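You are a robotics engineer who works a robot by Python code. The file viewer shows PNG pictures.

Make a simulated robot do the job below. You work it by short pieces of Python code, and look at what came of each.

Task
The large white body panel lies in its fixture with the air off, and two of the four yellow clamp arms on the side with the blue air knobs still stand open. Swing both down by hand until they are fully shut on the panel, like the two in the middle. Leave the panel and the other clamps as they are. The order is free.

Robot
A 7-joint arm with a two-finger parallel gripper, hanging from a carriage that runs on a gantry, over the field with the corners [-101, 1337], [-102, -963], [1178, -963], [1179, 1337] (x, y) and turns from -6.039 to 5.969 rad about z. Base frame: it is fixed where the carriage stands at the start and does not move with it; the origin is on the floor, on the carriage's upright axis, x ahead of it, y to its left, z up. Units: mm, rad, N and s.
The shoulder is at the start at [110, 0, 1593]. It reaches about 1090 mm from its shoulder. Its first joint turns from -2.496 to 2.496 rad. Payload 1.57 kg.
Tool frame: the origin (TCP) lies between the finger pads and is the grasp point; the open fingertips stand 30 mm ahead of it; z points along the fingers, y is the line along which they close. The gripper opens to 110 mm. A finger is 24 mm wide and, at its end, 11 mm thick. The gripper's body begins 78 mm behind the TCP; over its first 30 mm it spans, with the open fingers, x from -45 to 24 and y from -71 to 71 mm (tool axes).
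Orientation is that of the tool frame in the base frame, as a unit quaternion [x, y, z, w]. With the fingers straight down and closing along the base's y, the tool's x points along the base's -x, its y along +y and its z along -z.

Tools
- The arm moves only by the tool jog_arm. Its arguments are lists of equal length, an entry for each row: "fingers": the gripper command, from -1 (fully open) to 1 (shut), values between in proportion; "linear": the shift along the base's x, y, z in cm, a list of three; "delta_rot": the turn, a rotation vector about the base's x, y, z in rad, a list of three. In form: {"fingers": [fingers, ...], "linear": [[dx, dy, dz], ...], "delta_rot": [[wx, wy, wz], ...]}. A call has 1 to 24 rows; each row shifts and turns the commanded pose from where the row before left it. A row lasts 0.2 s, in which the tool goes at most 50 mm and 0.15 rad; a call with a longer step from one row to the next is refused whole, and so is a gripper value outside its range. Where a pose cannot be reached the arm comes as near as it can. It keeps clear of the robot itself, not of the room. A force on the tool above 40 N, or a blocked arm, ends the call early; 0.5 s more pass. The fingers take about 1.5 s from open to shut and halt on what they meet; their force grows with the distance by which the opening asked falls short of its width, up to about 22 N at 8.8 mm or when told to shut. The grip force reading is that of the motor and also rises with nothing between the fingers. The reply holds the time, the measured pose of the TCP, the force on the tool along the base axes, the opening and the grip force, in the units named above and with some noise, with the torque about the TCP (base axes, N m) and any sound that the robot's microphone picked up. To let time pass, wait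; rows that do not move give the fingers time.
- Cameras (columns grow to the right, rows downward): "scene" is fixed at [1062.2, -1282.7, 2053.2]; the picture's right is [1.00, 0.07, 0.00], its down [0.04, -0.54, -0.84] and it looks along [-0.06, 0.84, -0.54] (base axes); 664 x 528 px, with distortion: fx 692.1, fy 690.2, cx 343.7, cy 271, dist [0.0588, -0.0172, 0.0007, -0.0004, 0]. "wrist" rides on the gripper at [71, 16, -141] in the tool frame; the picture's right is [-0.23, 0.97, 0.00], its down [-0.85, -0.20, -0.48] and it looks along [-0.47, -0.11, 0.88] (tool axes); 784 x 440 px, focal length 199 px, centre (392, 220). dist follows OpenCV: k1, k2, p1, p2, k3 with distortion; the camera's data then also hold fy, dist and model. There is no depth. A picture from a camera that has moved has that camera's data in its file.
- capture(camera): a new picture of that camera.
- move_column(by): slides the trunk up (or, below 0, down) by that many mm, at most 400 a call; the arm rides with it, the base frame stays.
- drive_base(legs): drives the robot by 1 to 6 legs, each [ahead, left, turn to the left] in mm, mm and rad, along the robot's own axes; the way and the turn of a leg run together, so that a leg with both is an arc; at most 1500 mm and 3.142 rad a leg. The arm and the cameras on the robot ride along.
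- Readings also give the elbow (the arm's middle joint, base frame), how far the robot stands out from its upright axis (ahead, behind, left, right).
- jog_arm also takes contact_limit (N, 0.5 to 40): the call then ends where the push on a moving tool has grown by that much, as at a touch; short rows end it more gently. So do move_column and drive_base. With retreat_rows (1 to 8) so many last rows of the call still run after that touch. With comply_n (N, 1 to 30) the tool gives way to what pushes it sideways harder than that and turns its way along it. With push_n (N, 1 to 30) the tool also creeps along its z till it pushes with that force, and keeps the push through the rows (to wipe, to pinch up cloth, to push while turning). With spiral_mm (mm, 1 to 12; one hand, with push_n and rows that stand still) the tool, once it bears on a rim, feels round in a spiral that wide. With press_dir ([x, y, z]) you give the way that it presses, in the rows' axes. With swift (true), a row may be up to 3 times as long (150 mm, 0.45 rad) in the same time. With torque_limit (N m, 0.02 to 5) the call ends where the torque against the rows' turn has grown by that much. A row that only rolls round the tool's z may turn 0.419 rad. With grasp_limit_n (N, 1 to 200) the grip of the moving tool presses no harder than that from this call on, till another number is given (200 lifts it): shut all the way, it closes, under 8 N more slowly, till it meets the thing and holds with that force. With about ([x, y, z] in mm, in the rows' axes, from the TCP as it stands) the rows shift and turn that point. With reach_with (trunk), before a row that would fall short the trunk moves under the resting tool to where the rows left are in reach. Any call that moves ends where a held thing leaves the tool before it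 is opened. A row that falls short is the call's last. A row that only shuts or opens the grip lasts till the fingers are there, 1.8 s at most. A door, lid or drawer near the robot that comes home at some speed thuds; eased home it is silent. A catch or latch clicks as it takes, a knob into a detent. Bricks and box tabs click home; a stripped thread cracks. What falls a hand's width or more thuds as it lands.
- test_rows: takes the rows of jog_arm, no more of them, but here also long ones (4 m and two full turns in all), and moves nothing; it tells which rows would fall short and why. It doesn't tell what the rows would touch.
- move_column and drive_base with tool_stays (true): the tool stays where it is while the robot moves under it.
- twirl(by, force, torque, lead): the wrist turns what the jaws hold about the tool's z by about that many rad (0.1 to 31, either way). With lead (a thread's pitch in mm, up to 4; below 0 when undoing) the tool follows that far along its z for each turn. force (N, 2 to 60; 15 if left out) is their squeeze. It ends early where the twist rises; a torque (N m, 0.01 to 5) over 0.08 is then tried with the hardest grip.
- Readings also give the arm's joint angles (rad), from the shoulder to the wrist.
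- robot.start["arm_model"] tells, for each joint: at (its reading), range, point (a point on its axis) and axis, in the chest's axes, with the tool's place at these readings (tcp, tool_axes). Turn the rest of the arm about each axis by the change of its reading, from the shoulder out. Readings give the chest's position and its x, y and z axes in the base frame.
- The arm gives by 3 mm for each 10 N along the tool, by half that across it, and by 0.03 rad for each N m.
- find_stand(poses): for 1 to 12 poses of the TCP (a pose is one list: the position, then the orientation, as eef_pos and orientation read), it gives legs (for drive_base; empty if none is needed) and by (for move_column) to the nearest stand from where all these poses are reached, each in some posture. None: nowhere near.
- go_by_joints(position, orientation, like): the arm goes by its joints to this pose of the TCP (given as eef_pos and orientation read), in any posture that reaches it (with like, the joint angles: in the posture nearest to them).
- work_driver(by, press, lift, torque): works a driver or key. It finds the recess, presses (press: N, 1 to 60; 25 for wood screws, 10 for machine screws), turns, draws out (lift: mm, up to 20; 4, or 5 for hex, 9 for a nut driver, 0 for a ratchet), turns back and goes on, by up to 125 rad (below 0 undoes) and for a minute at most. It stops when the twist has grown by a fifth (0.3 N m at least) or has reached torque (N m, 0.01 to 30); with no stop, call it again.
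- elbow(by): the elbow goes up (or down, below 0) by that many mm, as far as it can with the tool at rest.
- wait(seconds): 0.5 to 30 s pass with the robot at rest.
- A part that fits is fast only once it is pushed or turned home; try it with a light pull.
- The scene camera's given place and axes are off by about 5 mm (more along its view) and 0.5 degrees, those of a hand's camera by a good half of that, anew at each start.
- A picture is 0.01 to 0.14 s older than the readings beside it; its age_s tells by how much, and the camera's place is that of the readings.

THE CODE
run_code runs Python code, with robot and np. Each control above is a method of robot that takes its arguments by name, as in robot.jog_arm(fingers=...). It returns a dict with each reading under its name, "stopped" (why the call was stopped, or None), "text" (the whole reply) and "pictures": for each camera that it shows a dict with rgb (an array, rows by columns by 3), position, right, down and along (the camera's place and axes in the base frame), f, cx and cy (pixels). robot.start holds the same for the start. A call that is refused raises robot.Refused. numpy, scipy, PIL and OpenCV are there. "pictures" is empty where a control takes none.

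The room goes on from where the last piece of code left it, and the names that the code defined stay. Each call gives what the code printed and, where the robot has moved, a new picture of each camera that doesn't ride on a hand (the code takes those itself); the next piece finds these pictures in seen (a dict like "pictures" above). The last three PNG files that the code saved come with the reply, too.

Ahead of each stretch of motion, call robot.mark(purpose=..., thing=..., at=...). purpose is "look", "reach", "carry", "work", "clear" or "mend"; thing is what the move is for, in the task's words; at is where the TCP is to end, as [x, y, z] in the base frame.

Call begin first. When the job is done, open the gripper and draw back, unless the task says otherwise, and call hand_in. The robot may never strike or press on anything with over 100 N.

Request:
begin()

```text
The code runs in /workdir/runs/start0.
time: 0.0
eef_pos: [505.8, -418.6, 1000.1]
orientation: [0.0, 1.0, 0.0, -0.001]
wrist_force: [0.8, -1.1, -0.1]
torque: [0.03, 0.02, -0.01]
width: 109.8
grip_force: 0.0
joint angles: [1.264, 0.644, -0.4, -0.279, 0.382, -0.25, -0.782]
elbow: [411.2, -327.8, 1443.7]
trunk travel left (down, up): [-446.0, 149.0]
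robot x, y, heading: [-2.1, 1.5, -0.001]
stands out: [569.0, 140.0, 100.0, 490.0]
chest position: [-0.4, 0.4, 1507.4]
chest axes: [[1.0, 0.0, 0.0], [0.0, 1.0, 0.0], [0.0, 0.0, 1.0]]
at 0 s; pictures: scene
```

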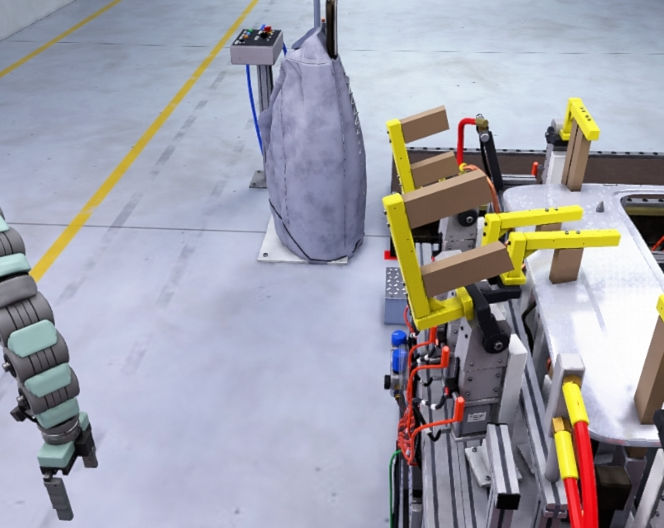

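```python
from PIL import Image
import json
print({k:(v if k not in('pictures',) else None) for k,v in robot.start.items()})
r=robot.capture(camera='scene'); s=r['pictures']['scene']
print({k:v for k,v in s.items() if k!='rgb'})
Image.fromarray(s['rgb']).crop((360,70,664,460)).resize((1216,1560),Image.LANCZOS).save('s0.png')
r=robot.capture(camera='wrist'); w=r['pictures']['wrist']
print({k:v for k,v in w.items() if k!='rgb'})
Image.fromarray(w['rgb']).resize((1568,880),Image.LANCZOS).save('w0.png')
```

```text
{'stopped': None, 'text': 'time: 0.0\neef_pos: [505.8, -418.6, 1000.1]\norientation: [0.0, 1.0, 0.0, -0.001]\nwrist_force: [0.8, -1.1, -0.1]\ntorque: [0.03, 0.02, -0.01]\nwidth: 109.8\ngrip_force: 0.0\njoint angles: [1.264, 0.644, -0.4, -0.279, 0.382, -0.25, -0.782]\nelbow: [411.2, -327.8, 1443.7]\ntrunk travel left (down, up): [-446.0, 149.0]\nrobot x, y, heading: [-2.1, 1.5, -0.001]\nstands out: [569.0, 140.0, 100.0, 490.0]\nchest position: [-0.4, 0.4, 1507.4]\nchest axes: [[1.0, 0.0, 0.0], [0.0, 1.0, 0.0], [0.0, 0.0, 1.0]]', 'time': 0.0, 'eef_pos': [505.8, -418.6, 1000.1], 'orientation': [0.0, 1.0, 0.0, -0.001], 'wrist_force': [0.8, -1.1, -0.1], 'torque': [0.03, 0.02, -0.01], 'width': 109.8, 'grip_force': 0.0, 'joint angles': [1.264, 0.644, -0.4, -0.279, 0.382, -0.25, -0.782], 'elbow': [411.2, -327.8, 1443.7], 'trunk travel left (down, up)': [-446.0, 149.0], 'robot x, y, heading': [-2.1, 1.5, -0.001], 'stands out': [569.0, 140.0, 100.0, 490.0], 'chest position': [-0.4, 0.4, 1507.4], 'chest axes': [[1.0, 0.0, 0.0], [0.0, 1.0, 0.0], [0.0, 0.0, 1.0]], 'pictures': None, 'arm_model': {'at': [1.26309, 0.64438, -0.40038, -0.27873, 0.38223, -0.25028, -0.78156], 'range': [[-2.46091, 2.46091], [-0.41888, 0.64577], [-0.62832, 0.62832], [-0.29671, 0.64577], [-2.86234, 2.86234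], [-0.68068, 0.68068], [-3.00197, 3.00197]], 'point': [[110.0, 0.0, 85.0], [140.8, -96.9, -70.2], [200.5, -200.8, -25.9], [411.1, -326.2, -64.1], [442.6, -357.5, -111.7], [504.9, -419.3, -275.2], [504.9, -419.3, -335.2]], 'axis': [[0.0, 0.0, -1.0], [-2.8591, -0.9087, 0.0], [0.2147, -0.6754, -1.8702], [-1.8411, -3.4023, 1.0174], [0.4843, -0.4807, -0.731], [-2.1138, -2.1288, -0.0006], [0.0001, 0.0002, -1.0]], 'slides': [False, False, False, False, False, False, False], 'tcp': [504.9, -419.3, -508.2], 'tool_axes': [[-1.0, 0.0003, -0.0001], [0.0003, 1.0, 0.0002], [0.0001, 0.0002, -1.0]]}}
{'position': array([ 1062.2, -1282.7,  2053.2]), 'right': array([0.9977, 0.0674, 0.    ]), 'down': array([ 0.0365, -0.5403, -0.8407]), 'along': array([-0.0566,  0.8388, -0.5415]), 'f': 692.1, 'cx': 343.7, 'cy': 271.0, 'fy': 690.2, 'dist': array([ 0.0588, -0.0172,  0.0007, -0.0004,  0.    ]), 'model': 'radial', 'age_s': 0.03}
{'position': array([ 435.9, -403.9, 1140.7]), 'right': array([ 0.227 ,  0.9739, -0.001 ]), 'down': array([ 0.8553, -0.1989,  0.4784]), 'along': array([ 0.4657, -0.1095, -0.8781]), 'f': 198.9, 'cx': 392.0, 'cy': 220.0, 'age_s': 0.052}
at 0 s; pictures: s0.png, w0.png
```

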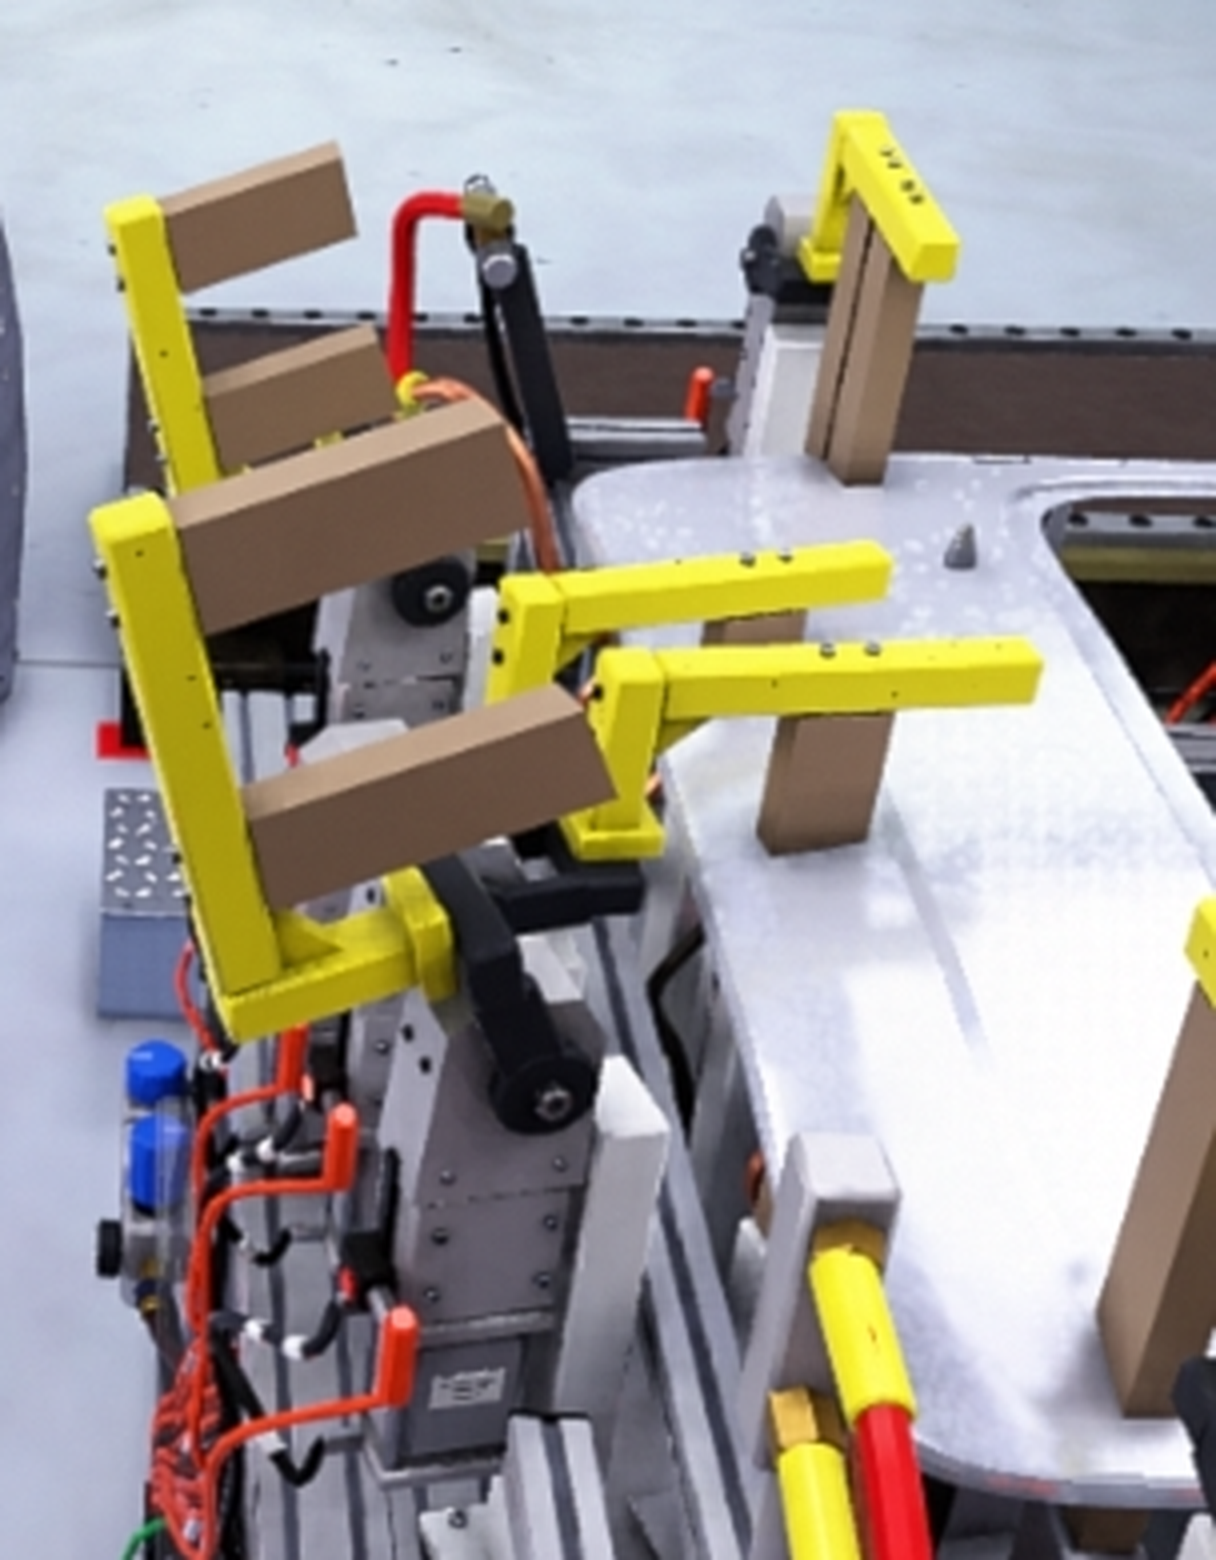

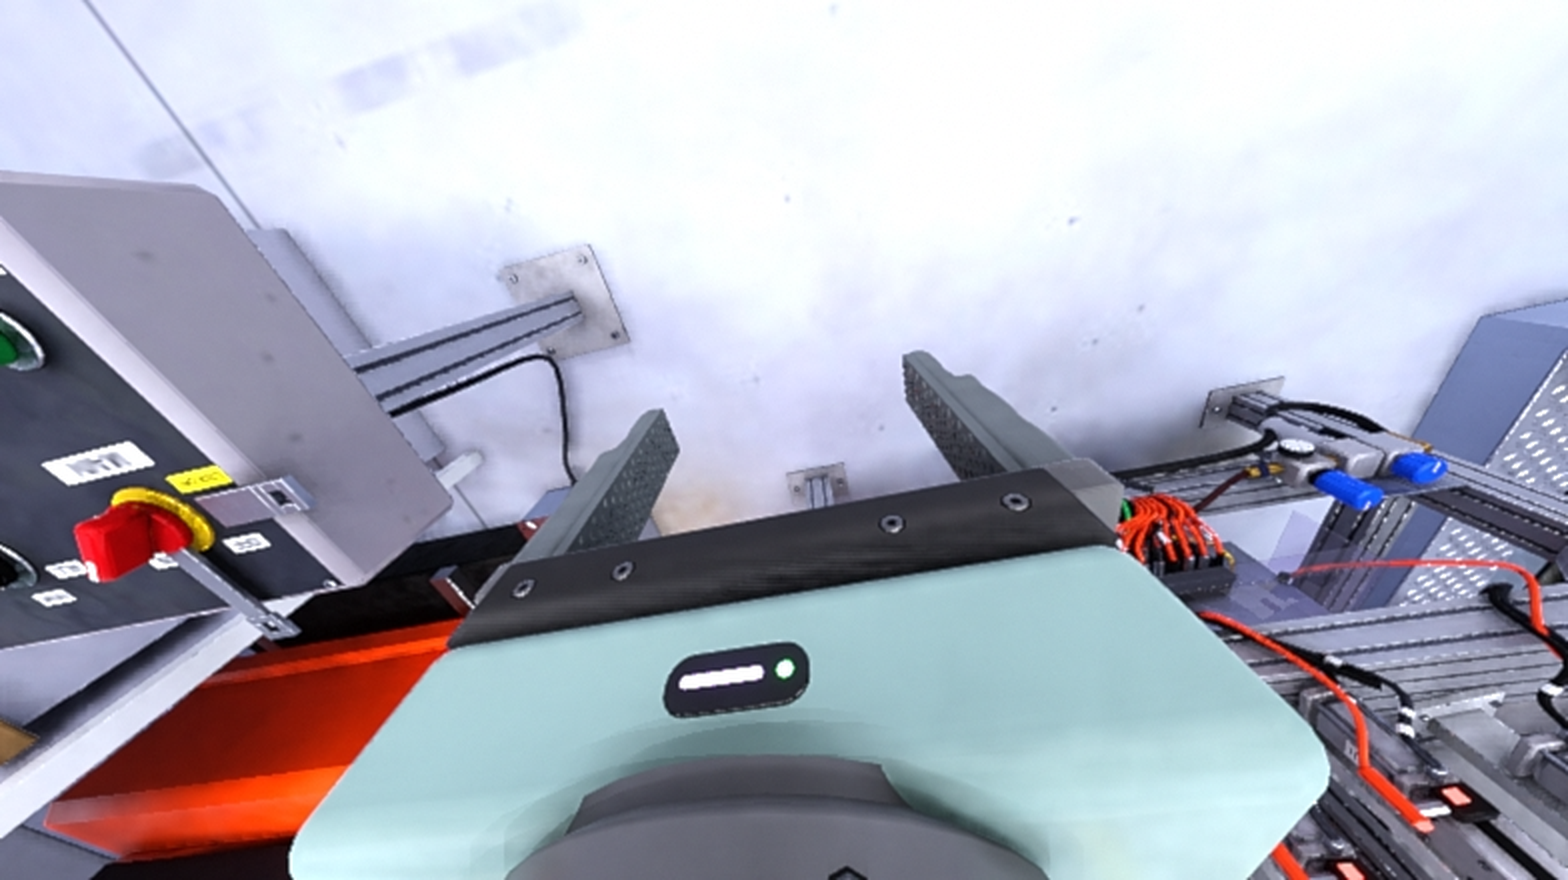

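```python
import cv2
from scipy.spatial.transform import Rotation as R
def ray(c,u,v):
    if 'dist' in c and c.get('dist') is not None:
        K=np.array([[c['f'],0,c['cx']],[0,c.get('fy',c['f']),c['cy']],[0,0,1]])
        x,y=cv2.undistortPoints(np.array([[[u,v]]],float),K,np.array(c['dist'],float))[0,0]
    else: x,y=(u-c['cx'])/c['f'],(v-c['cy'])/c['f']
    d=x*np.array(c['right'])+y*np.array(c['down'])+np.array(c['along'])
    return np.array(c['position'],float),d/np.linalg.norm(d)
def proj(c,P):
    P=np.atleast_2d(P)-c['position']
    q=np.stack([P@c['right'],P@c['down'],P@c['along']],1)
    x,y=q[:,0]/q[:,2],q[:,1]/q[:,2]
    if 'dist' in c:
        k1,k2,p1,p2,k3=c['dist'];r2=x*x+y*y;g=1+k1*r2+k2*r2*r2
        x,y=x*g+2*p1*x*y+p2*(r2+2*x*x),y*g+p1*(r2+2*y*y)+2*p2*x*y
    return np.stack([c['f']*x+c['cx'],c.get('fy',c['f'])*y+c['cy']],1)
def tri(*rs):
    A=np.zeros((3,3));b=np.zeros(3)
    for o,d in rs:
        M=np.eye(3)-np.outer(d,d);A+=M;b+=M@o
    p=np.linalg.solve(A,b)
    return p.round(1),[round(float(np.linalg.norm(np.cross(p-o,d))),1) for o,d in rs]
def onp(c,u,v,ax,val):
    o,d=ray(c,u,v);return (o+d*(val-o[ax])/d[ax]).round(1)
def avg(cam,n=8):
    ps=[robot.capture(camera=cam)['pictures'][cam] for _ in range(n)]
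    c=dict(ps[-1]);c['rgb']=np.mean([p['rgb'].astype(float) for p in ps],0).round().astype(np.uint8);return c
from PIL import ImageDraw
def crop(c,box,k,name,pts=None,grid=20):
    im=Image.fromarray(c['rgb']).crop(box).resize(((box[2]-box[0])*k,(box[3]-box[1])*k),Image.BICUBIC)
    d=ImageDraw.Draw(im)
    if grid:
        for u in range(-(-box[0]//grid)*grid,box[2],grid):
            x=(u-box[0]+.5)*k;d.line([x,0,x,8],fill='red');d.text((x+2,8),str(u),fill='red')
        for v in range(-(-box[1]//grid)*grid,box[3],grid):
            y=(v-box[1]+.5)*k;d.line([0,y,8,y],fill='red');d.text((10,y-5),str(v),fill='red')
    if pts is not None:
        for u,v in pts:
            x=(u-box[0]+.5)*k;y=(v-box[1]+.5)*k;d.ellipse([x-3,y-3,x+3,y+3],outline='magenta')
    im.save(name)
s0=avg('scene');w0=avg('wrist')
S=lambda x,y:(360+x/4-.5,70+y/4-.5)
print(tri(ray(s0,*S(158,1135)),ray(w0,1368/2,497/2)))
print(tri(ray(s0,*S(156,1055)),ray(w0,1435/2,467/2)))
print(tri(ray(s0,*S(400,1320)),ray(w0,1425/2,822/2)))
print(tri(ray(s0,*S(385,1395)),ray(w0,1368/2,775/2)))
print('ctrl',onp(w0,565/2,300/2,2,0),onp(w0,1245/2,400/2,2,0),onp(w0,818/2,485/2,2,0))
crop(s0,(370,160,540,400),6,'a.png');crop(s0,(370,85,540,260),7,'b.png');crop(w0,(540,170,784,440),5,'c.png')
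```

```text
(array([1127.1,  565.4,  532.5]), [0.3, 0.3])
(array([1127.5,  733.8,  486.8]), [1.4, 1.4])
(array([1234.7,  116.1,  880.3]), [100.0, 100.0])
(array([1229.5,  101.9,  834.3]), [103.8, 103.8])
ctrl [  479.2 -1031.7     0. ] [1226.5  874.3    0. ] [1241.3 -471.4    0. ]
at 0 s; pictures: a.png, b.png, c.png
```

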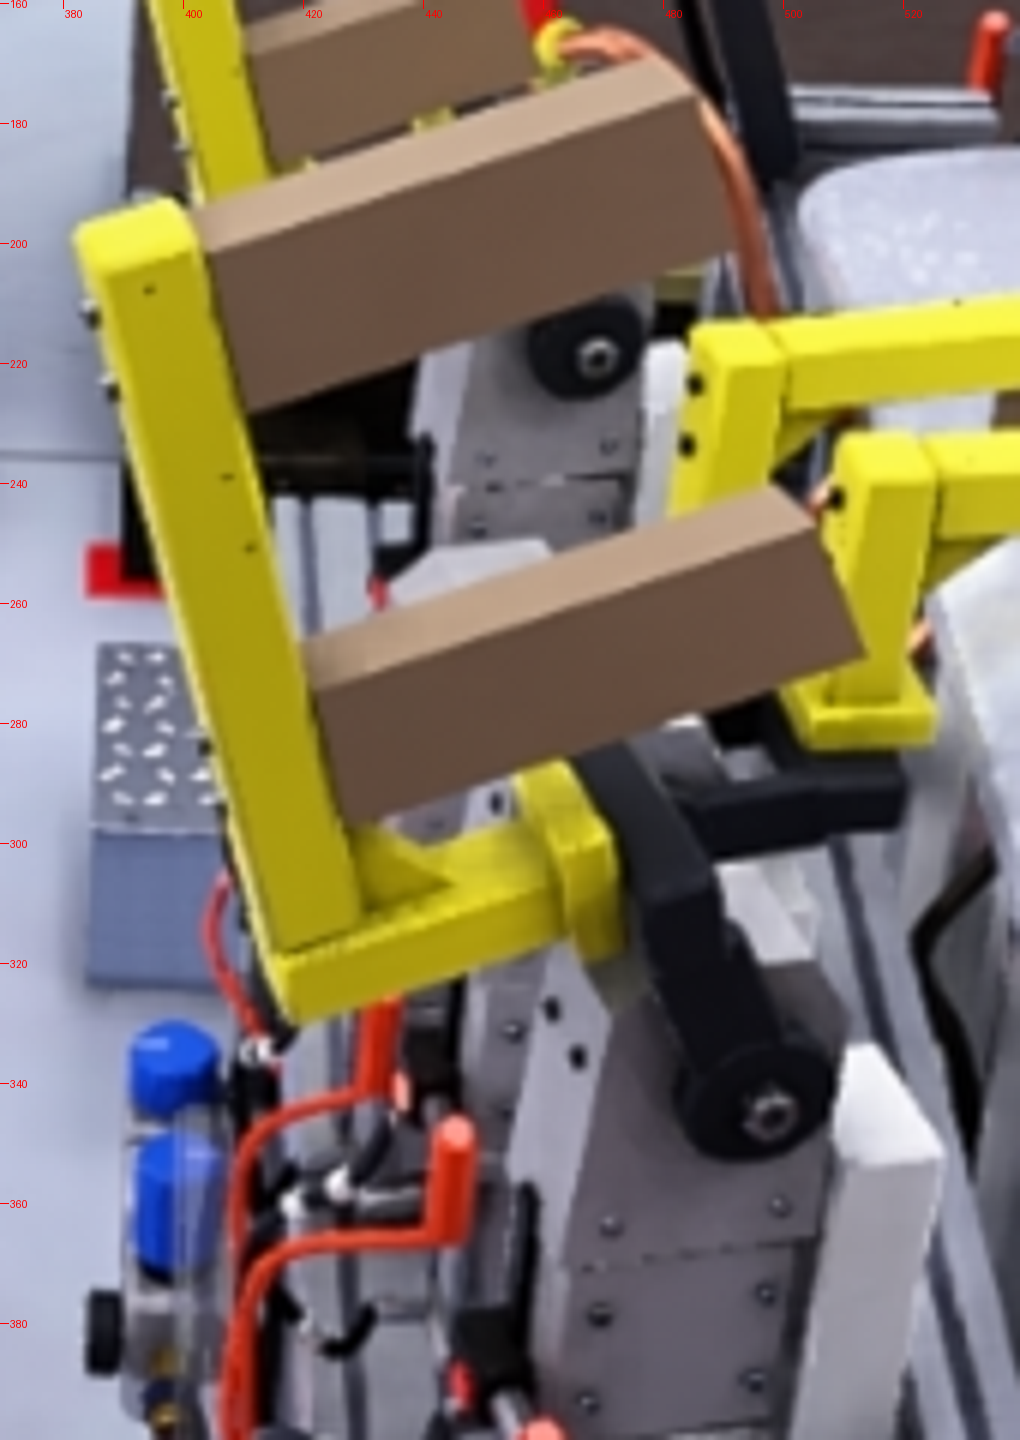

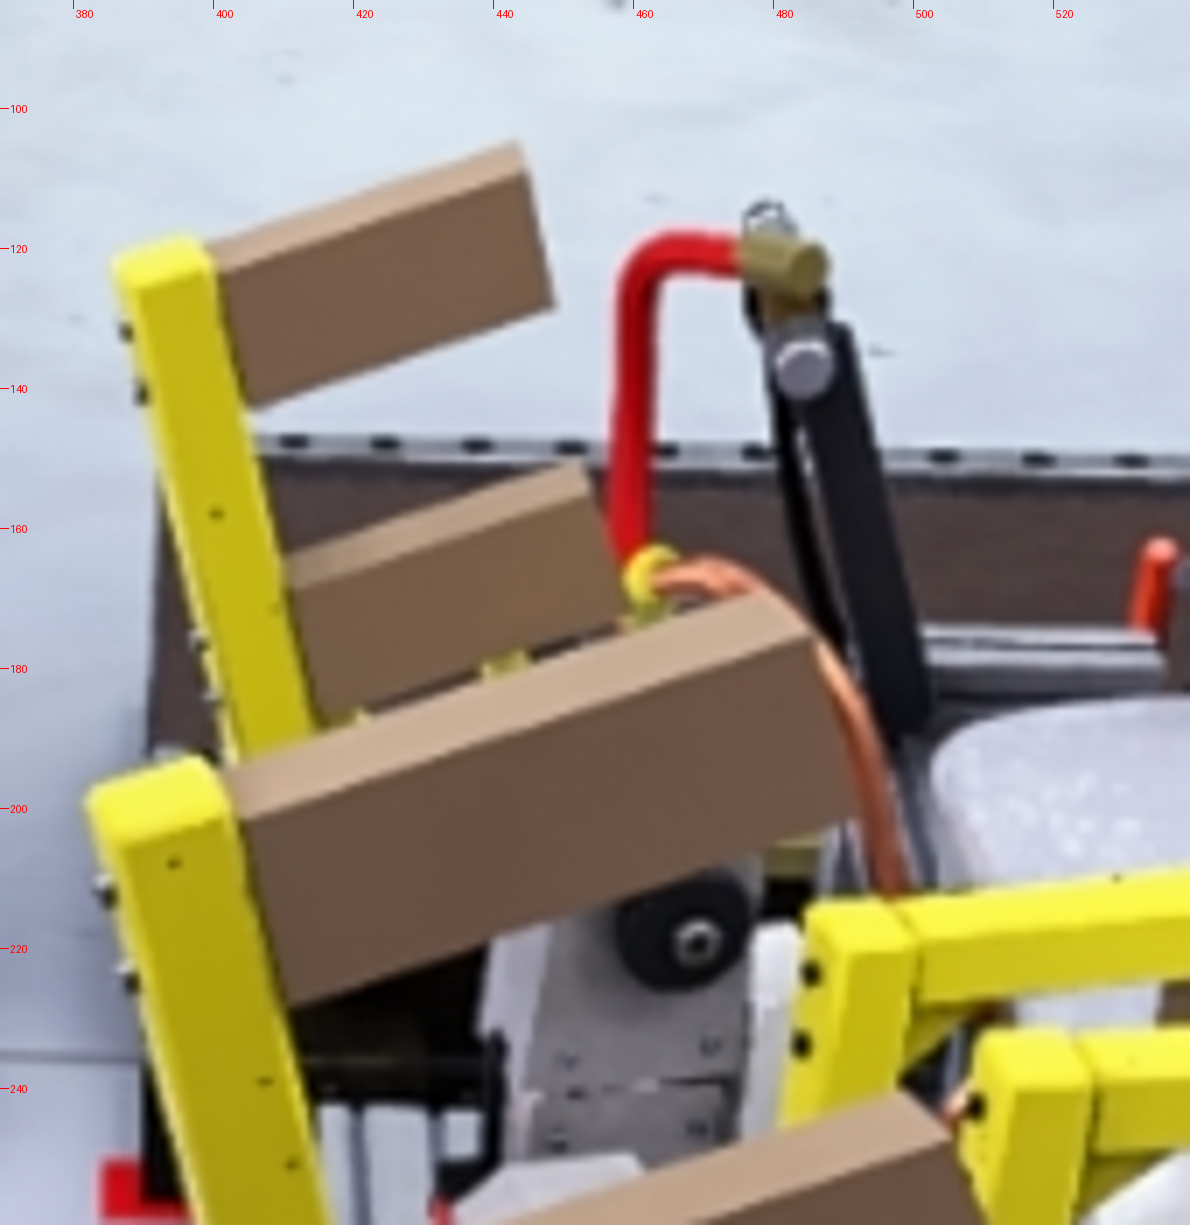

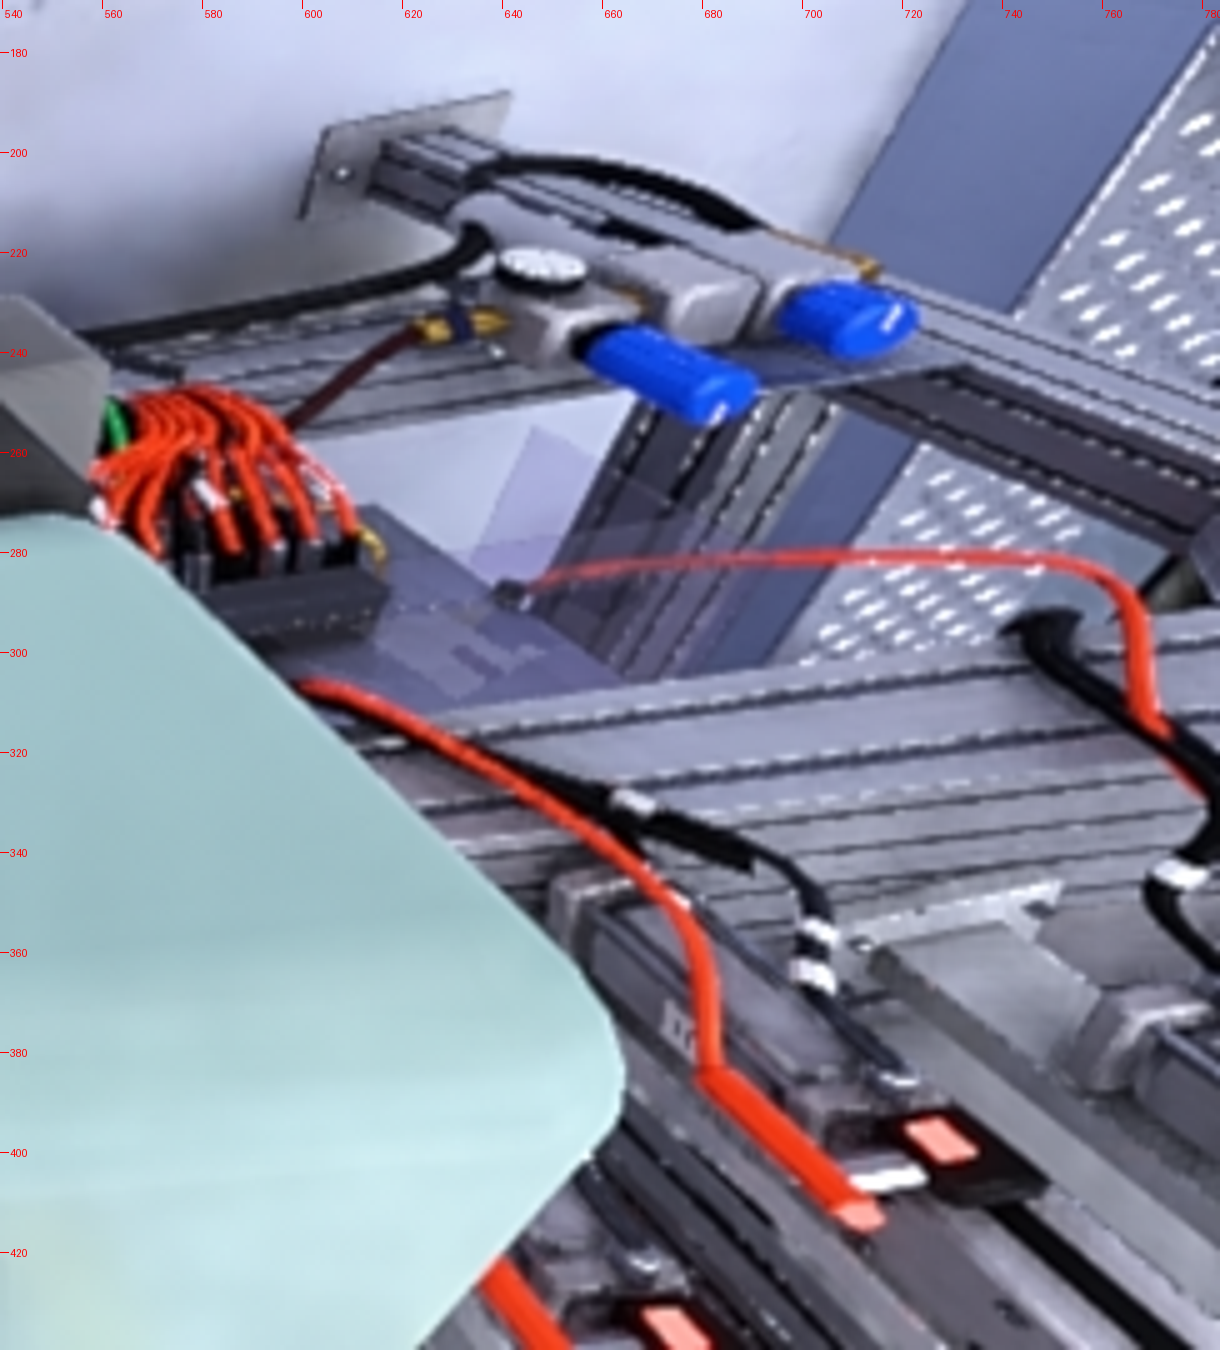

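```python
print(tri(ray(s0,445.5,347.5),ray(w0,712,412.5)))
print(tri(ray(s0,443.5,365.5),ray(w0,681,385)))
for y in (-50,0,50,100,150):
    print(y,'plug1',onp(s0,460,400,1,y),'piv',onp(s0,498,345,1,y-40),'tip',onp(s0,394,204,1,y-15))
for y in (600,700,800,900):
    print(y,'piv',onp(s0,469,219,1,y-40),'tip',onp(s0,394,124,1,y-15))
```

```text
(array([1223.9,  170.9,  922.4]), [31.1, 31.1])
(array([1223.3,  165.7,  867.4]), [32.5, 32.5])
-50 plug1 [1255.   -50.   905.2] piv [1315.4  -90.  1107.4] tip [1079.   -65.  1428.2]
0 plug1 [1262.9    0.   858.6] piv [1326.   -40.  1067.7] tip [1079.6  -15.  1402.5]
50 plug1 [1270.7   50.   812.1] piv [1336.6   10.  1028.1] tip [1080.3   35.  1376.9]
100 plug1 [1278.5  100.   765.5] piv [1347.2   60.   988.4] tip [1081.    85.  1351.2]
150 plug1 [1286.3  150.   718.9] piv [1357.8  110.   948.8] tip [1081.7  135.  1325.6]
600 piv [1312.1  560.  1064.8] tip [1077.8  585.  1346.1]
700 piv [1325.7  660.  1011.1] tip [1078.6  685.  1308.2]
800 piv [1339.3  760.   957.5] tip [1079.4  785.  1270.4]
900 piv [1352.8  860.   903.9] tip [1080.3  885.  1232.5]
at 0 s; pictures: none, as the robot has not moved
```

```python
print(tri(ray(s0,431.5,341),ray(w0,681,385)))
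print(tri(ray(s0,418.5,359.5),ray(w0,666,330)))
print(tri(ray(s0,426,357),ray(w0,702,361)))
print(tri(ray(s0,436.5,341),ray(w0,728,398)))
print(tri(ray(s0,412,334.5),ray(w0,775,345)))
for x in (1215,1225,1235): print(x,onp(s0,456.5,418,0,x),onp(s0,443.5,365.5,0,x),onp(s0,431.5,341,0,x))
crop(s0,(370,300,540,480),6,'a.png')
crop(s0,(470,80,664,320),6,'b.png')
```

```text
(array([1198. ,  175.4,  897.8]), [2.2, 2.2])
(array([1171.2,  251.9,  776.6]), [4.3, 4.3])
(array([1180.4,  230.2,  838.8]), [31.6, 31.6])
(array([1203.3,  215.2,  906.5]), [30.3, 30.3])
(array([1137.2,  351.3,  833.8]), [43.4, 43.4])
1215 [1215.  -289.3 1080.7] [1215.     5.   962.3] [1215.   365.7  750.1]
1225 [1225.  -224.3 1017. ] [1225.    89.3  890.9] [1225.   473.6  664.8]
1235 [1235.  -159.3  953.4] [1235.   173.5  819.5] [1235.   581.4  579.5]
at 0 s; pictures: a.png, b.png
```

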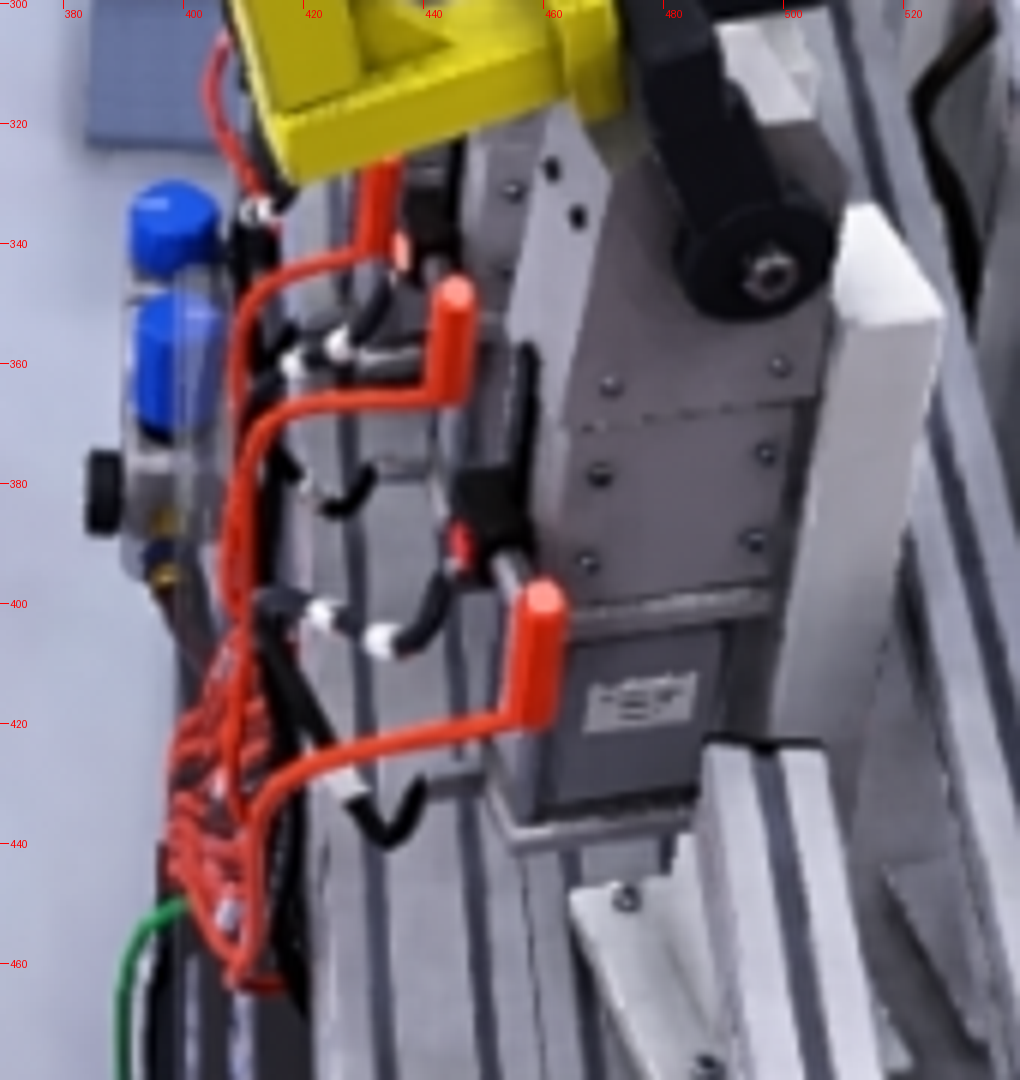

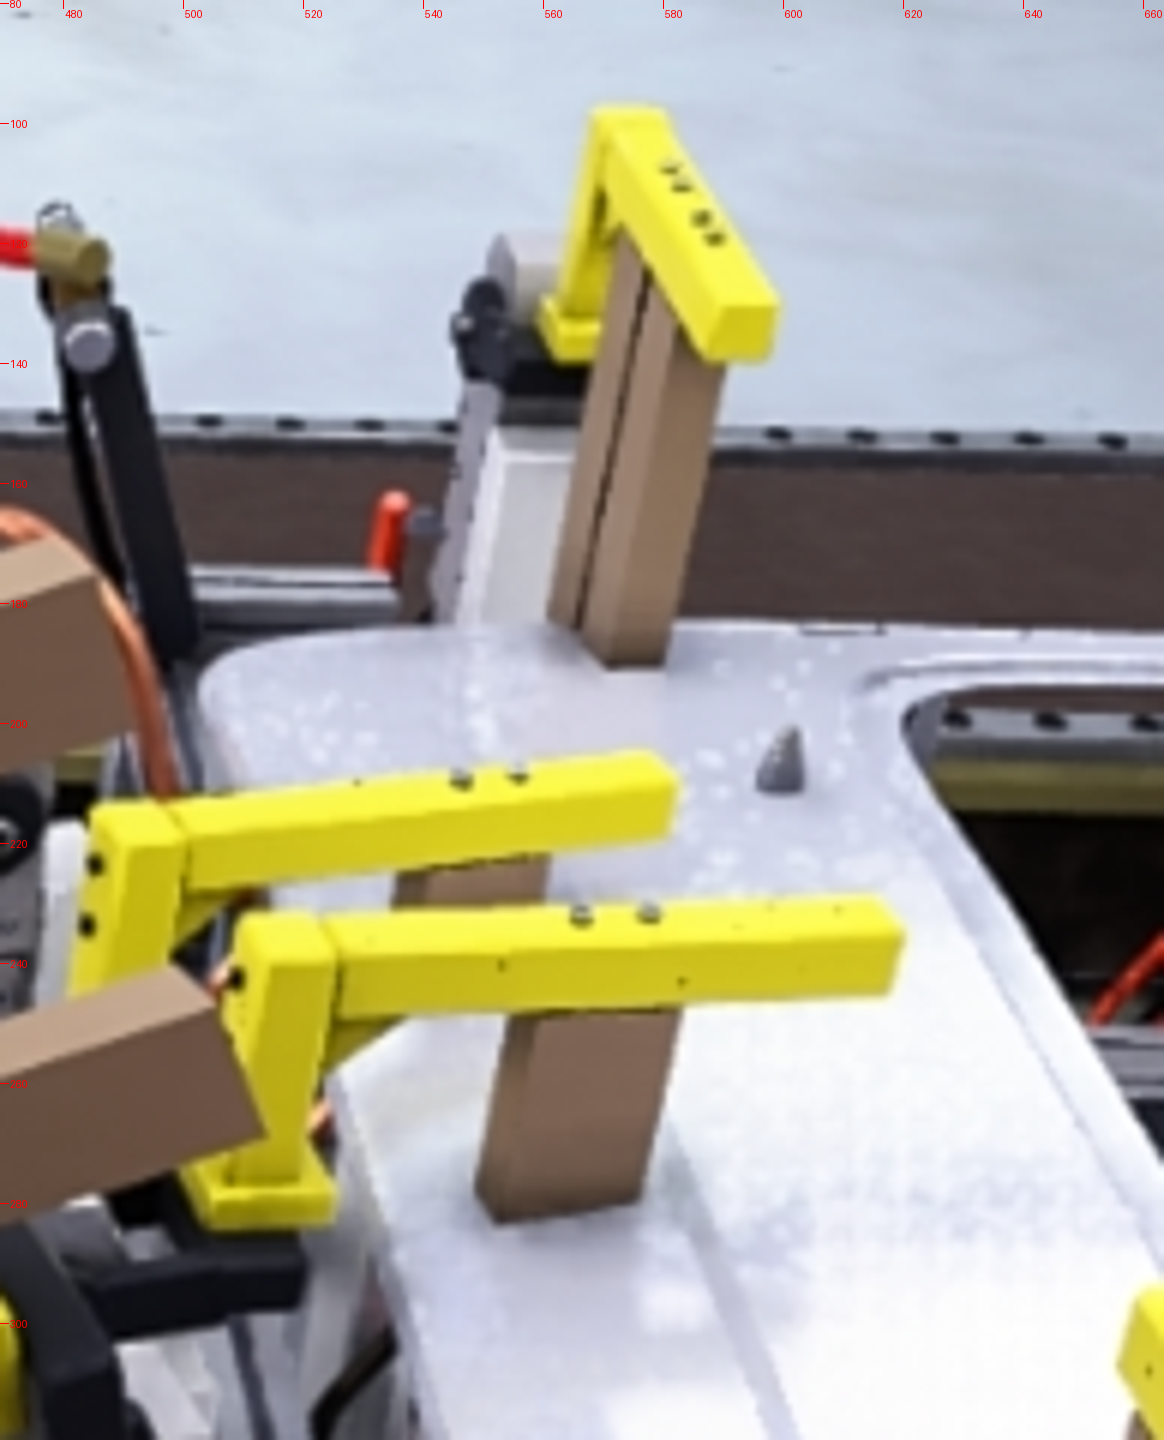

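```python
from scipy.optimize import least_squares
AM=robot.start['arm_model']
q0=np.array(AM['at']);PT=np.array(AM['point']);AX=np.array(AM['axis']);RG=np.array(AM['range'])
T0=np.array(AM['tcp']);R0=np.array(AM['tool_axes']).T
def fk(q,chest=(0,0,1507.4),h=0):
    Rm=np.eye(3);t=np.zeros(3);pts=[]
    for i in range(7):
        pts.append(Rm@PT[i]+t)
        Ri=R.from_rotvec(AX[i]*(q[i]-q0[i])).as_matrix()
        t=Rm@(PT[i]-Ri@PT[i])+t;Rm=Rm@Ri
    pts.append(Rm@T0+t)
    H=R.from_euler('z',h).as_matrix()
    return np.array(pts)@H.T+np.array(chest),H@Rm@R0
print(fk(np.zeros(7))[0].round(),fk(np.zeros(7))[1].round(2))
print(np.linalg.norm(AX,axis=1), (RG*np.linalg.norm(AX,axis=1)[:,None]).round(2))
def Rp(pitch,yaw=0):
    # pitch: angle of tool z below the horizontal, pointing to +x
    return (R.from_euler('z',yaw)*R.from_euler('y',pitch-np.pi/2)*R.from_quat([0,1,0,0])).as_matrix()
print(Rp(0).round(2),Rp(np.pi/2).round(2))
def arc(piv,rad,a0,a1,p0,p1,n=8):
    out=[]
    for t in np.linspace(0,1,n):
        a=a0+(a1-a0)*t
        out.append((np.array(piv)+rad*np.array([np.cos(a),0,np.sin(a)]),Rp(p0+(p1-p0)*t)))
    return out
d=np.radians
A1=arc([1310,-80,1130],350,d(128),d(22),d(0),d(106))
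A2=arc([1295,500,1100],350,d(128),d(22),d(0),d(106))
for A in (A1,A2):
    print(robot.find_stand(poses=[list(p)+list(R.from_matrix(m).as_quat()) for p,m in A])['text'])
A1b=arc([1310,-80,1130],350,d(128),d(22),d(-16),d(90))
print(robot.find_stand(poses=[list(p)+list(R.from_matrix(m).as_quat()) for p,m in A1b])['text'])
```

```text
[[ 110.    0. 1592.]
 [ 212.    0. 1437.]
 [ 212.   25. 1312.]
 [ 111.   25. 1085.]
 [ 111.   25. 1020.]
 [  63.   25.  841.]
 [  63.   25.  781.]
 [  63.   25.  608.]] [[-1.  0. -0.]
 [ 0.  1. -0.]
 [ 0. -0. -1.]]
[1.         3.00003142 1.99997732 4.00004966 0.99998999 2.99999004
 1.00000002] [[-2.46  2.46]
 [-1.26  1.94]
 [-1.26  1.26]
 [-1.19  2.58]
 [-2.86  2.86]
 [-2.04  2.04]
 [-3.    3.  ]]
[[-0.  0.  1.]
 [ 0.  1.  0.]
 [-1.  0. -0.]] [[-1.  0.  0.]
 [ 0.  1.  0.]
 [ 0.  0. -1.]]
legs: None
by: None
legs: None
by: None
legs: [[900.0, 225.0, 0.0]]
by: 100.0
at 0 s; pictures: scene
```

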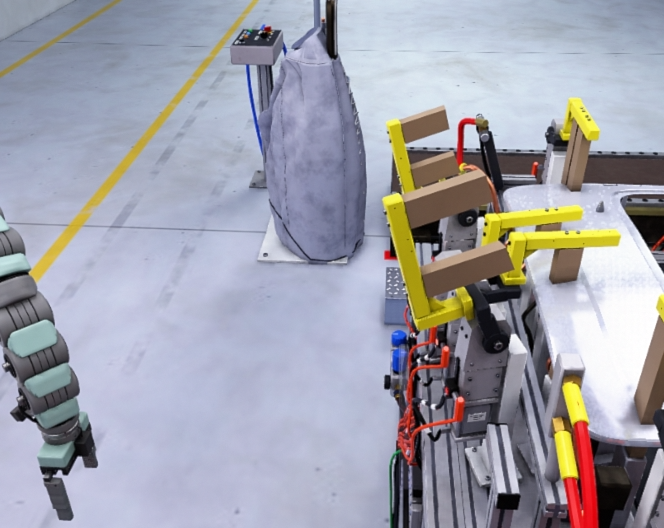

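```python
SC=np.linalg.norm(AX,axis=1);MID=RG.mean(1);HALF=(RG[:,1]-RG[:,0])/2
def ik(p,m,chest,qi,h=0,wm=1.0,wq=0.5):
    def f(q):
        P,M=fk(q,chest,h)
        return np.r_[(P[-1]-p),200*R.from_matrix(M@m.T).as_rotvec(),wm*3*((q-MID)/HALF)**3,wq*(q-qi)*SC]
    s=least_squares(f,np.clip(qi,RG[:,0]+1e-3,RG[:,1]-1e-3),bounds=(RG[:,0],RG[:,1]),max_nfev=40)
    return s.x,np.linalg.norm(s.fun[:6])
def follow(A,chest,qi,h=0):
    qs=[];es=[]
    for p,m in A:
        qi,e=ik(p,m,chest,qi,h);qs.append(qi);es.append(e)
    return np.array(qs),max(es)
import time;t=time.time()
for (p0,p1) in ((-16,90),(-30,76),(0,70)):
  A=arc([1310,-80,1130],330,d(130),d(24),d(p0),d(p1),n=5)
  res=[]
  for cx in (600,700,800,900):
    for cy in (100,250,400):
        qs,e=follow(A,(cx,cy,1650),q0)
        res.append((round(e,1),round(np.abs((qs-MID)/HALF).max(),2),cx,cy))
  print(p0,p1,sorted(res,key=lambda r:(r[0]>2,r[1]))[:6],time.time()-t)
```

```text
-16 90 [(np.float64(294.5), np.float64(1.0), 600, 100), (np.float64(169.7), np.float64(1.0), 600, 250), (np.float64(216.3), np.float64(1.0), 600, 400), (np.float64(219.4), np.float64(1.0), 700, 100), (np.float64(102.8), np.float64(1.0), 700, 250), (np.float64(150.7), np.float64(1.0), 700, 400)] 7.848490476608276
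-30 76 [(np.float64(191.1), np.float64(0.92), 600, 400), (np.float64(269.4), np.float64(1.0), 600, 100), (np.float64(303.9), np.float64(1.0), 600, 250), (np.float64(191.0), np.float64(1.0), 700, 100), (np.float64(71.5), np.float64(1.0), 700, 250), (np.float64(123.6), np.float64(1.0), 700, 400)] 15.060458421707153
0 70 [(np.float64(259.7), np.float64(1.0), 600, 100), (np.float64(129.1), np.float64(1.0), 600, 250), (np.float64(181.3), np.float64(1.0), 600, 400), (np.float64(194.0), np.float64(1.0), 700, 100), (np.float64(152.4), np.float64(1.0), 700, 250), (np.float64(113.0), np.float64(1.0), 700, 400)] 20.730729579925537
at 0 s; pictures: none, as the robot has not moved
```

```python
UA=AX/SC[:,None]
def rotv(a,th):
    K=np.array([[0,-a[2],a[1]],[a[2],0,-a[0]],[-a[1],a[0],0]])
    return np.eye(3)+np.sin(th)[:,None,None]*K+(1-np.cos(th))[:,None,None]*(K@K)
def fkb(Q):
    n=len(Q);Rm=np.tile(np.eye(3),(n,1,1));t=np.zeros((n,3));P=np.zeros((n,8,3));W=np.zeros((n,7,3))
    for i in range(7):
        P[:,i]=Rm@PT[i]+t;W[:,i]=Rm@UA[i]
        Ri=rotv(UA[i],(Q[:,i]-q0[i])*SC[i])
        t=np.einsum('nij,nj->ni',Rm,PT[i]-Ri@PT[i])+t;Rm=Rm@Ri
    P[:,7]=Rm@T0+t
    return P,W,Rm@R0
def ikb(p,m,Q,it=40,lim=0.97,kn=0.1):
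    Q=Q.copy();n=len(Q);p=np.broadcast_to(p,(n,3));m=np.broadcast_to(m,(n,3,3))
    for k in range(it):
        P,W,M=fkb(Q)
        e=np.c_[(p-P[:,7])/300,R.from_matrix(m@M.transpose(0,2,1)).as_rotvec()]
        J=np.concatenate([np.cross(W,P[:,7:8]-P[:,:7])/300,W],2).transpose(0,2,1)
        u=(Q-MID)/HALF
        wt=np.clip(1-(np.abs(u)/lim)**6,0.05,1)
        Jw=J*wt[:,None,:]
        Pi=Jw.transpose(0,2,1)@np.linalg.inv(Jw@J.transpose(0,2,1)+1e-3*np.eye(6))
        g=-kn*u**3*(1 if k<it-4 else 0)
        dq=(Pi@(e-(J@g[:,:,None])[:,:,0])[:,:,None])[:,:,0]+g
        dq*=np.minimum(1,0.4/(np.abs(dq).max(1,keepdims=True)+1e-9))
        Q=np.clip(Q+dq/SC,MID-lim*HALF,MID+lim*HALF)
    P,W,M=fkb(Q)
    err=np.linalg.norm(p-P[:,7],axis=1)+200*R.from_matrix(m@M.transpose(0,2,1)).magnitude()
    return Q,err,P
rng=np.random.default_rng(0)
t=time.time()
for pitch in (-20,0,20,45,70,90):
  for dz in (-150,-250,-380):
    xs=np.arange(0,1051,75);ys=np.array([0,-150,-300,-450])
    G=np.array([[x,y,dz] for y in ys for x in xs],float);ns=10
    Q,e,_=ikb(np.repeat(G,ns,0),Rp(d(pitch)),MID+HALF*rng.uniform(-.8,.8,(len(G)*ns,7)))
    ok=(e.reshape(len(ys),len(xs),ns).min(2)<3)
    print(pitch,dz,' | '.join(''.join('#' if o else '.' for o in row) for row in ok))
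print(time.time()-t)
```

```text
-20 -150 ....##########. | ##############. | #############.. | ############...
-20 -250 ##############. | .#############. | .############.. | .##########....
-20 -380 .############.. | .###########... | .###########... | ..########.....
0 -150 .......#.###### | .#....########. | ##############. | .###########...
0 -250 #.############. | .#############. | .############.. | .###########...
0 -380 ##############. | #############.. | .############.. | ..#########....
20 -150 .......#.#####. | #.......######. | #######.######. | .###########...
20 -250 ....#..#######. | .##..#.#######. | #.###########.. | ..##########...
20 -380 ##############. | ##############. | #############.. | ..##########...
45 -150 ..........####. | #........####.. | ...##..######.. | ..#..######....
45 -250 ........######. | ......########. | ..###########.. | .###########...
45 -380 ..###.########. | .####.#######.. | #############.. | .##########....
70 -150 ............... | ........#...... | ............... | ........#......
70 -250 ..........###.. | .........###... | ......##.###... | ######.###.....
70 -380 ...#.#.##.###.. | ###..#######... | .#.#########... | ##########.....
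90 -150 ............... | ............... | ............... | ...............
90 -250 ...........#... | ..........#.... | ......#...#.... | ###.#...#......
90 -380 ..#....#.###... | .......####.... | .....######.... | #########......
6.767488718032837
at 0 s; pictures: none, as the robot has not moved
```

```python
def search(A,stands,ns=6,back=True):
    C=np.repeat(np.array(stands,float),ns,0)
    AA=A[::-1] if back else A
    Q=MID+HALF*rng.uniform(-.7,.7,(len(C),7));E=[];QS=[];PS=[]
    for i,(p,m) in enumerate(AA):
        Q,e,P=ikb(p-C,m,Q,it=45 if i==0 else 12);E.append(e);QS.append(Q);PS.append(P+C[:,None])
    if back: QS=QS[::-1];PS=PS[::-1]
    E=np.max(E,0);QS=np.array(QS);PS=np.array(PS)
    mar=np.abs((QS-MID)/HALF).max((0,2));trav=np.abs(np.diff(QS,axis=0)*SC).sum((0,2))
    return C,E,mar,trav,QS,PS
t=time.time()
st=[(x,y,z) for x in (550,650,750,850) for y in (-380,-230,-80,70,220,370) for z in (1645,)]
for (p0,p1) in ((-16,90),(-30,76),(-45,61),(-10,60),(0,45)):
    A=arc([1310,-80,1130],330,d(130),d(24),d(p0),d(p1),n=11)
    C,E,mar,trav,QS,PS=search(A,st,ns=10)
    i=np.where(E<4)[0];i=i[np.argsort(mar[i]+0.01*trav[i])]
    seen_=set();print(p0,p1,len(i))
    for k in i:
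        if tuple(C[k]) in seen_: continue
        seen_.add(tuple(C[k]))
        if len(seen_)>5:break
        print('  ',C[k],round(mar[k],2),round(trav[k],1),QS[0,k].round(2),QS[-1,k].round(2),'minz',PS[:,k,2:5,2].min().round())
print(time.time()-t)
```

```text
-16 90 0
-30 76 12
   [ 850.  220. 1645.] 0.92 13.2 [ 1.79  0.06  0.13  0.37  2.38 -0.58 -1.36] [ 0.12  0.52  0.29  0.07  0.17 -0.55 -0.67] minz 1218.0
   [ 850. -380. 1645.] 0.94 13.0 [-1.69  0.06 -0.09  0.38 -2.28 -0.54  1.41] [ 0.09  0.51 -0.39  0.08 -0.18 -0.56  0.65] minz 1214.0
   [ 750. -230. 1645.] 0.97 15.1 [-1.49 -0.09  0.02  0.44 -2.06 -0.52  1.69] [-0.11  0.55 -0.05  0.01 -0.04 -0.49  0.21] minz 1259.0
-45 61 45
   [ 750. -380. 1645.] 0.8 10.5 [-1.53  0.05  0.09  0.32 -2.18 -0.53  1.72] [-0.36  0.53 -0.04  0.03 -0.22 -0.42  0.47] minz 1207.0
   [ 750.  220. 1645.] 0.81 10.7 [ 1.6   0.05 -0.04  0.33  2.27 -0.55 -1.65] [ 0.54  0.53 -0.04  0.03  0.23 -0.42 -0.49] minz 1205.0
   [ 850. -380. 1645.] 0.85 11.2 [-1.68  0.05 -0.    0.33 -2.35 -0.58  1.57] [ 0.01  0.41 -0.39  0.2  -0.56 -0.56  0.5 ] minz 1205.0
   [ 750. -230. 1645.] 0.86 12.2 [-1.35 -0.08  0.07  0.38 -2.25 -0.55  1.95] [-0.4   0.45  0.16  0.16  0.01 -0.5   0.12] minz 1240.0
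   [ 850.  370. 1645.] 0.89 8.8 [ 1.81  0.18 -0.03  0.22  2.3  -0.61 -1.54] [ 0.79  0.52 -0.02  0.05  0.34 -0.46 -0.74] minz 1212.0
-10 60 19
   [ 750.  220. 1645.] 0.82 11.3 [ 1.57  0.09  0.19  0.45  2.11 -0.47 -1.11] [ 0.43  0.53  0.05  0.03  0.27 -0.42 -0.55] minz 1225.0
   [ 850.  370. 1645.] 0.87 8.4 [ 1.67  0.22  0.19  0.31  2.14 -0.58 -1.18] [ 0.7   0.52  0.05  0.05  0.37 -0.46 -0.79] minz 1248.0
   [ 750. -380. 1645.] 0.85 10.7 [-1.43  0.09 -0.18  0.46 -2.   -0.42  1.09] [-0.27  0.52 -0.11  0.04 -0.25 -0.43  0.51] minz 1222.0
   [ 850.  220. 1645.] 0.86 10.1 [ 1.82  0.1   0.24  0.43  2.3  -0.55 -1.12] [ 0.06  0.43  0.39  0.16  0.54 -0.53 -0.64] minz 1232.0
   [ 850. -380. 1645.] 0.87 9.7 [-1.7   0.09 -0.21  0.44 -2.19 -0.51  1.11] [-0.    0.4  -0.39  0.21 -0.58 -0.56  0.49] minz 1227.0
0 45 26
   [ 750.  220. 1645.] 0.77 9.1 [ 1.56  0.12  0.26  0.48  2.06 -0.46 -0.89] [ 0.22  0.46  0.24  0.1   0.58 -0.39 -0.72] minz 1238.0
   [ 750. -380. 1645.] 0.8 8.5 [-1.42  0.12 -0.25  0.49 -1.93 -0.42  0.83] [-0.22  0.43 -0.18  0.15 -0.5  -0.41  0.54] minz 1235.0
   [ 850.  220. 1645.] 0.81 8.2 [ 1.83  0.13  0.28  0.46  2.27 -0.55 -0.97] [ 0.34  0.35  0.24  0.27  0.69 -0.5  -0.49] minz 1244.0
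   [ 850.  370. 1645.] 0.82 7.7 [ 1.23  0.21  0.4   0.31 -0.92  0.5   1.97] [ 0.41  0.5   0.23 -0.04 -2.36  0.31  1.92] minz 1287.0
   [ 850. -380. 1645.] 0.84 8.1 [-1.71  0.12 -0.26  0.47 -2.15 -0.51  0.93] [-0.11  0.34 -0.36  0.27 -0.78 -0.48  0.41] minz 1238.0
4.05800461769104
at 0 s; pictures: none, as the robot has not moved
```

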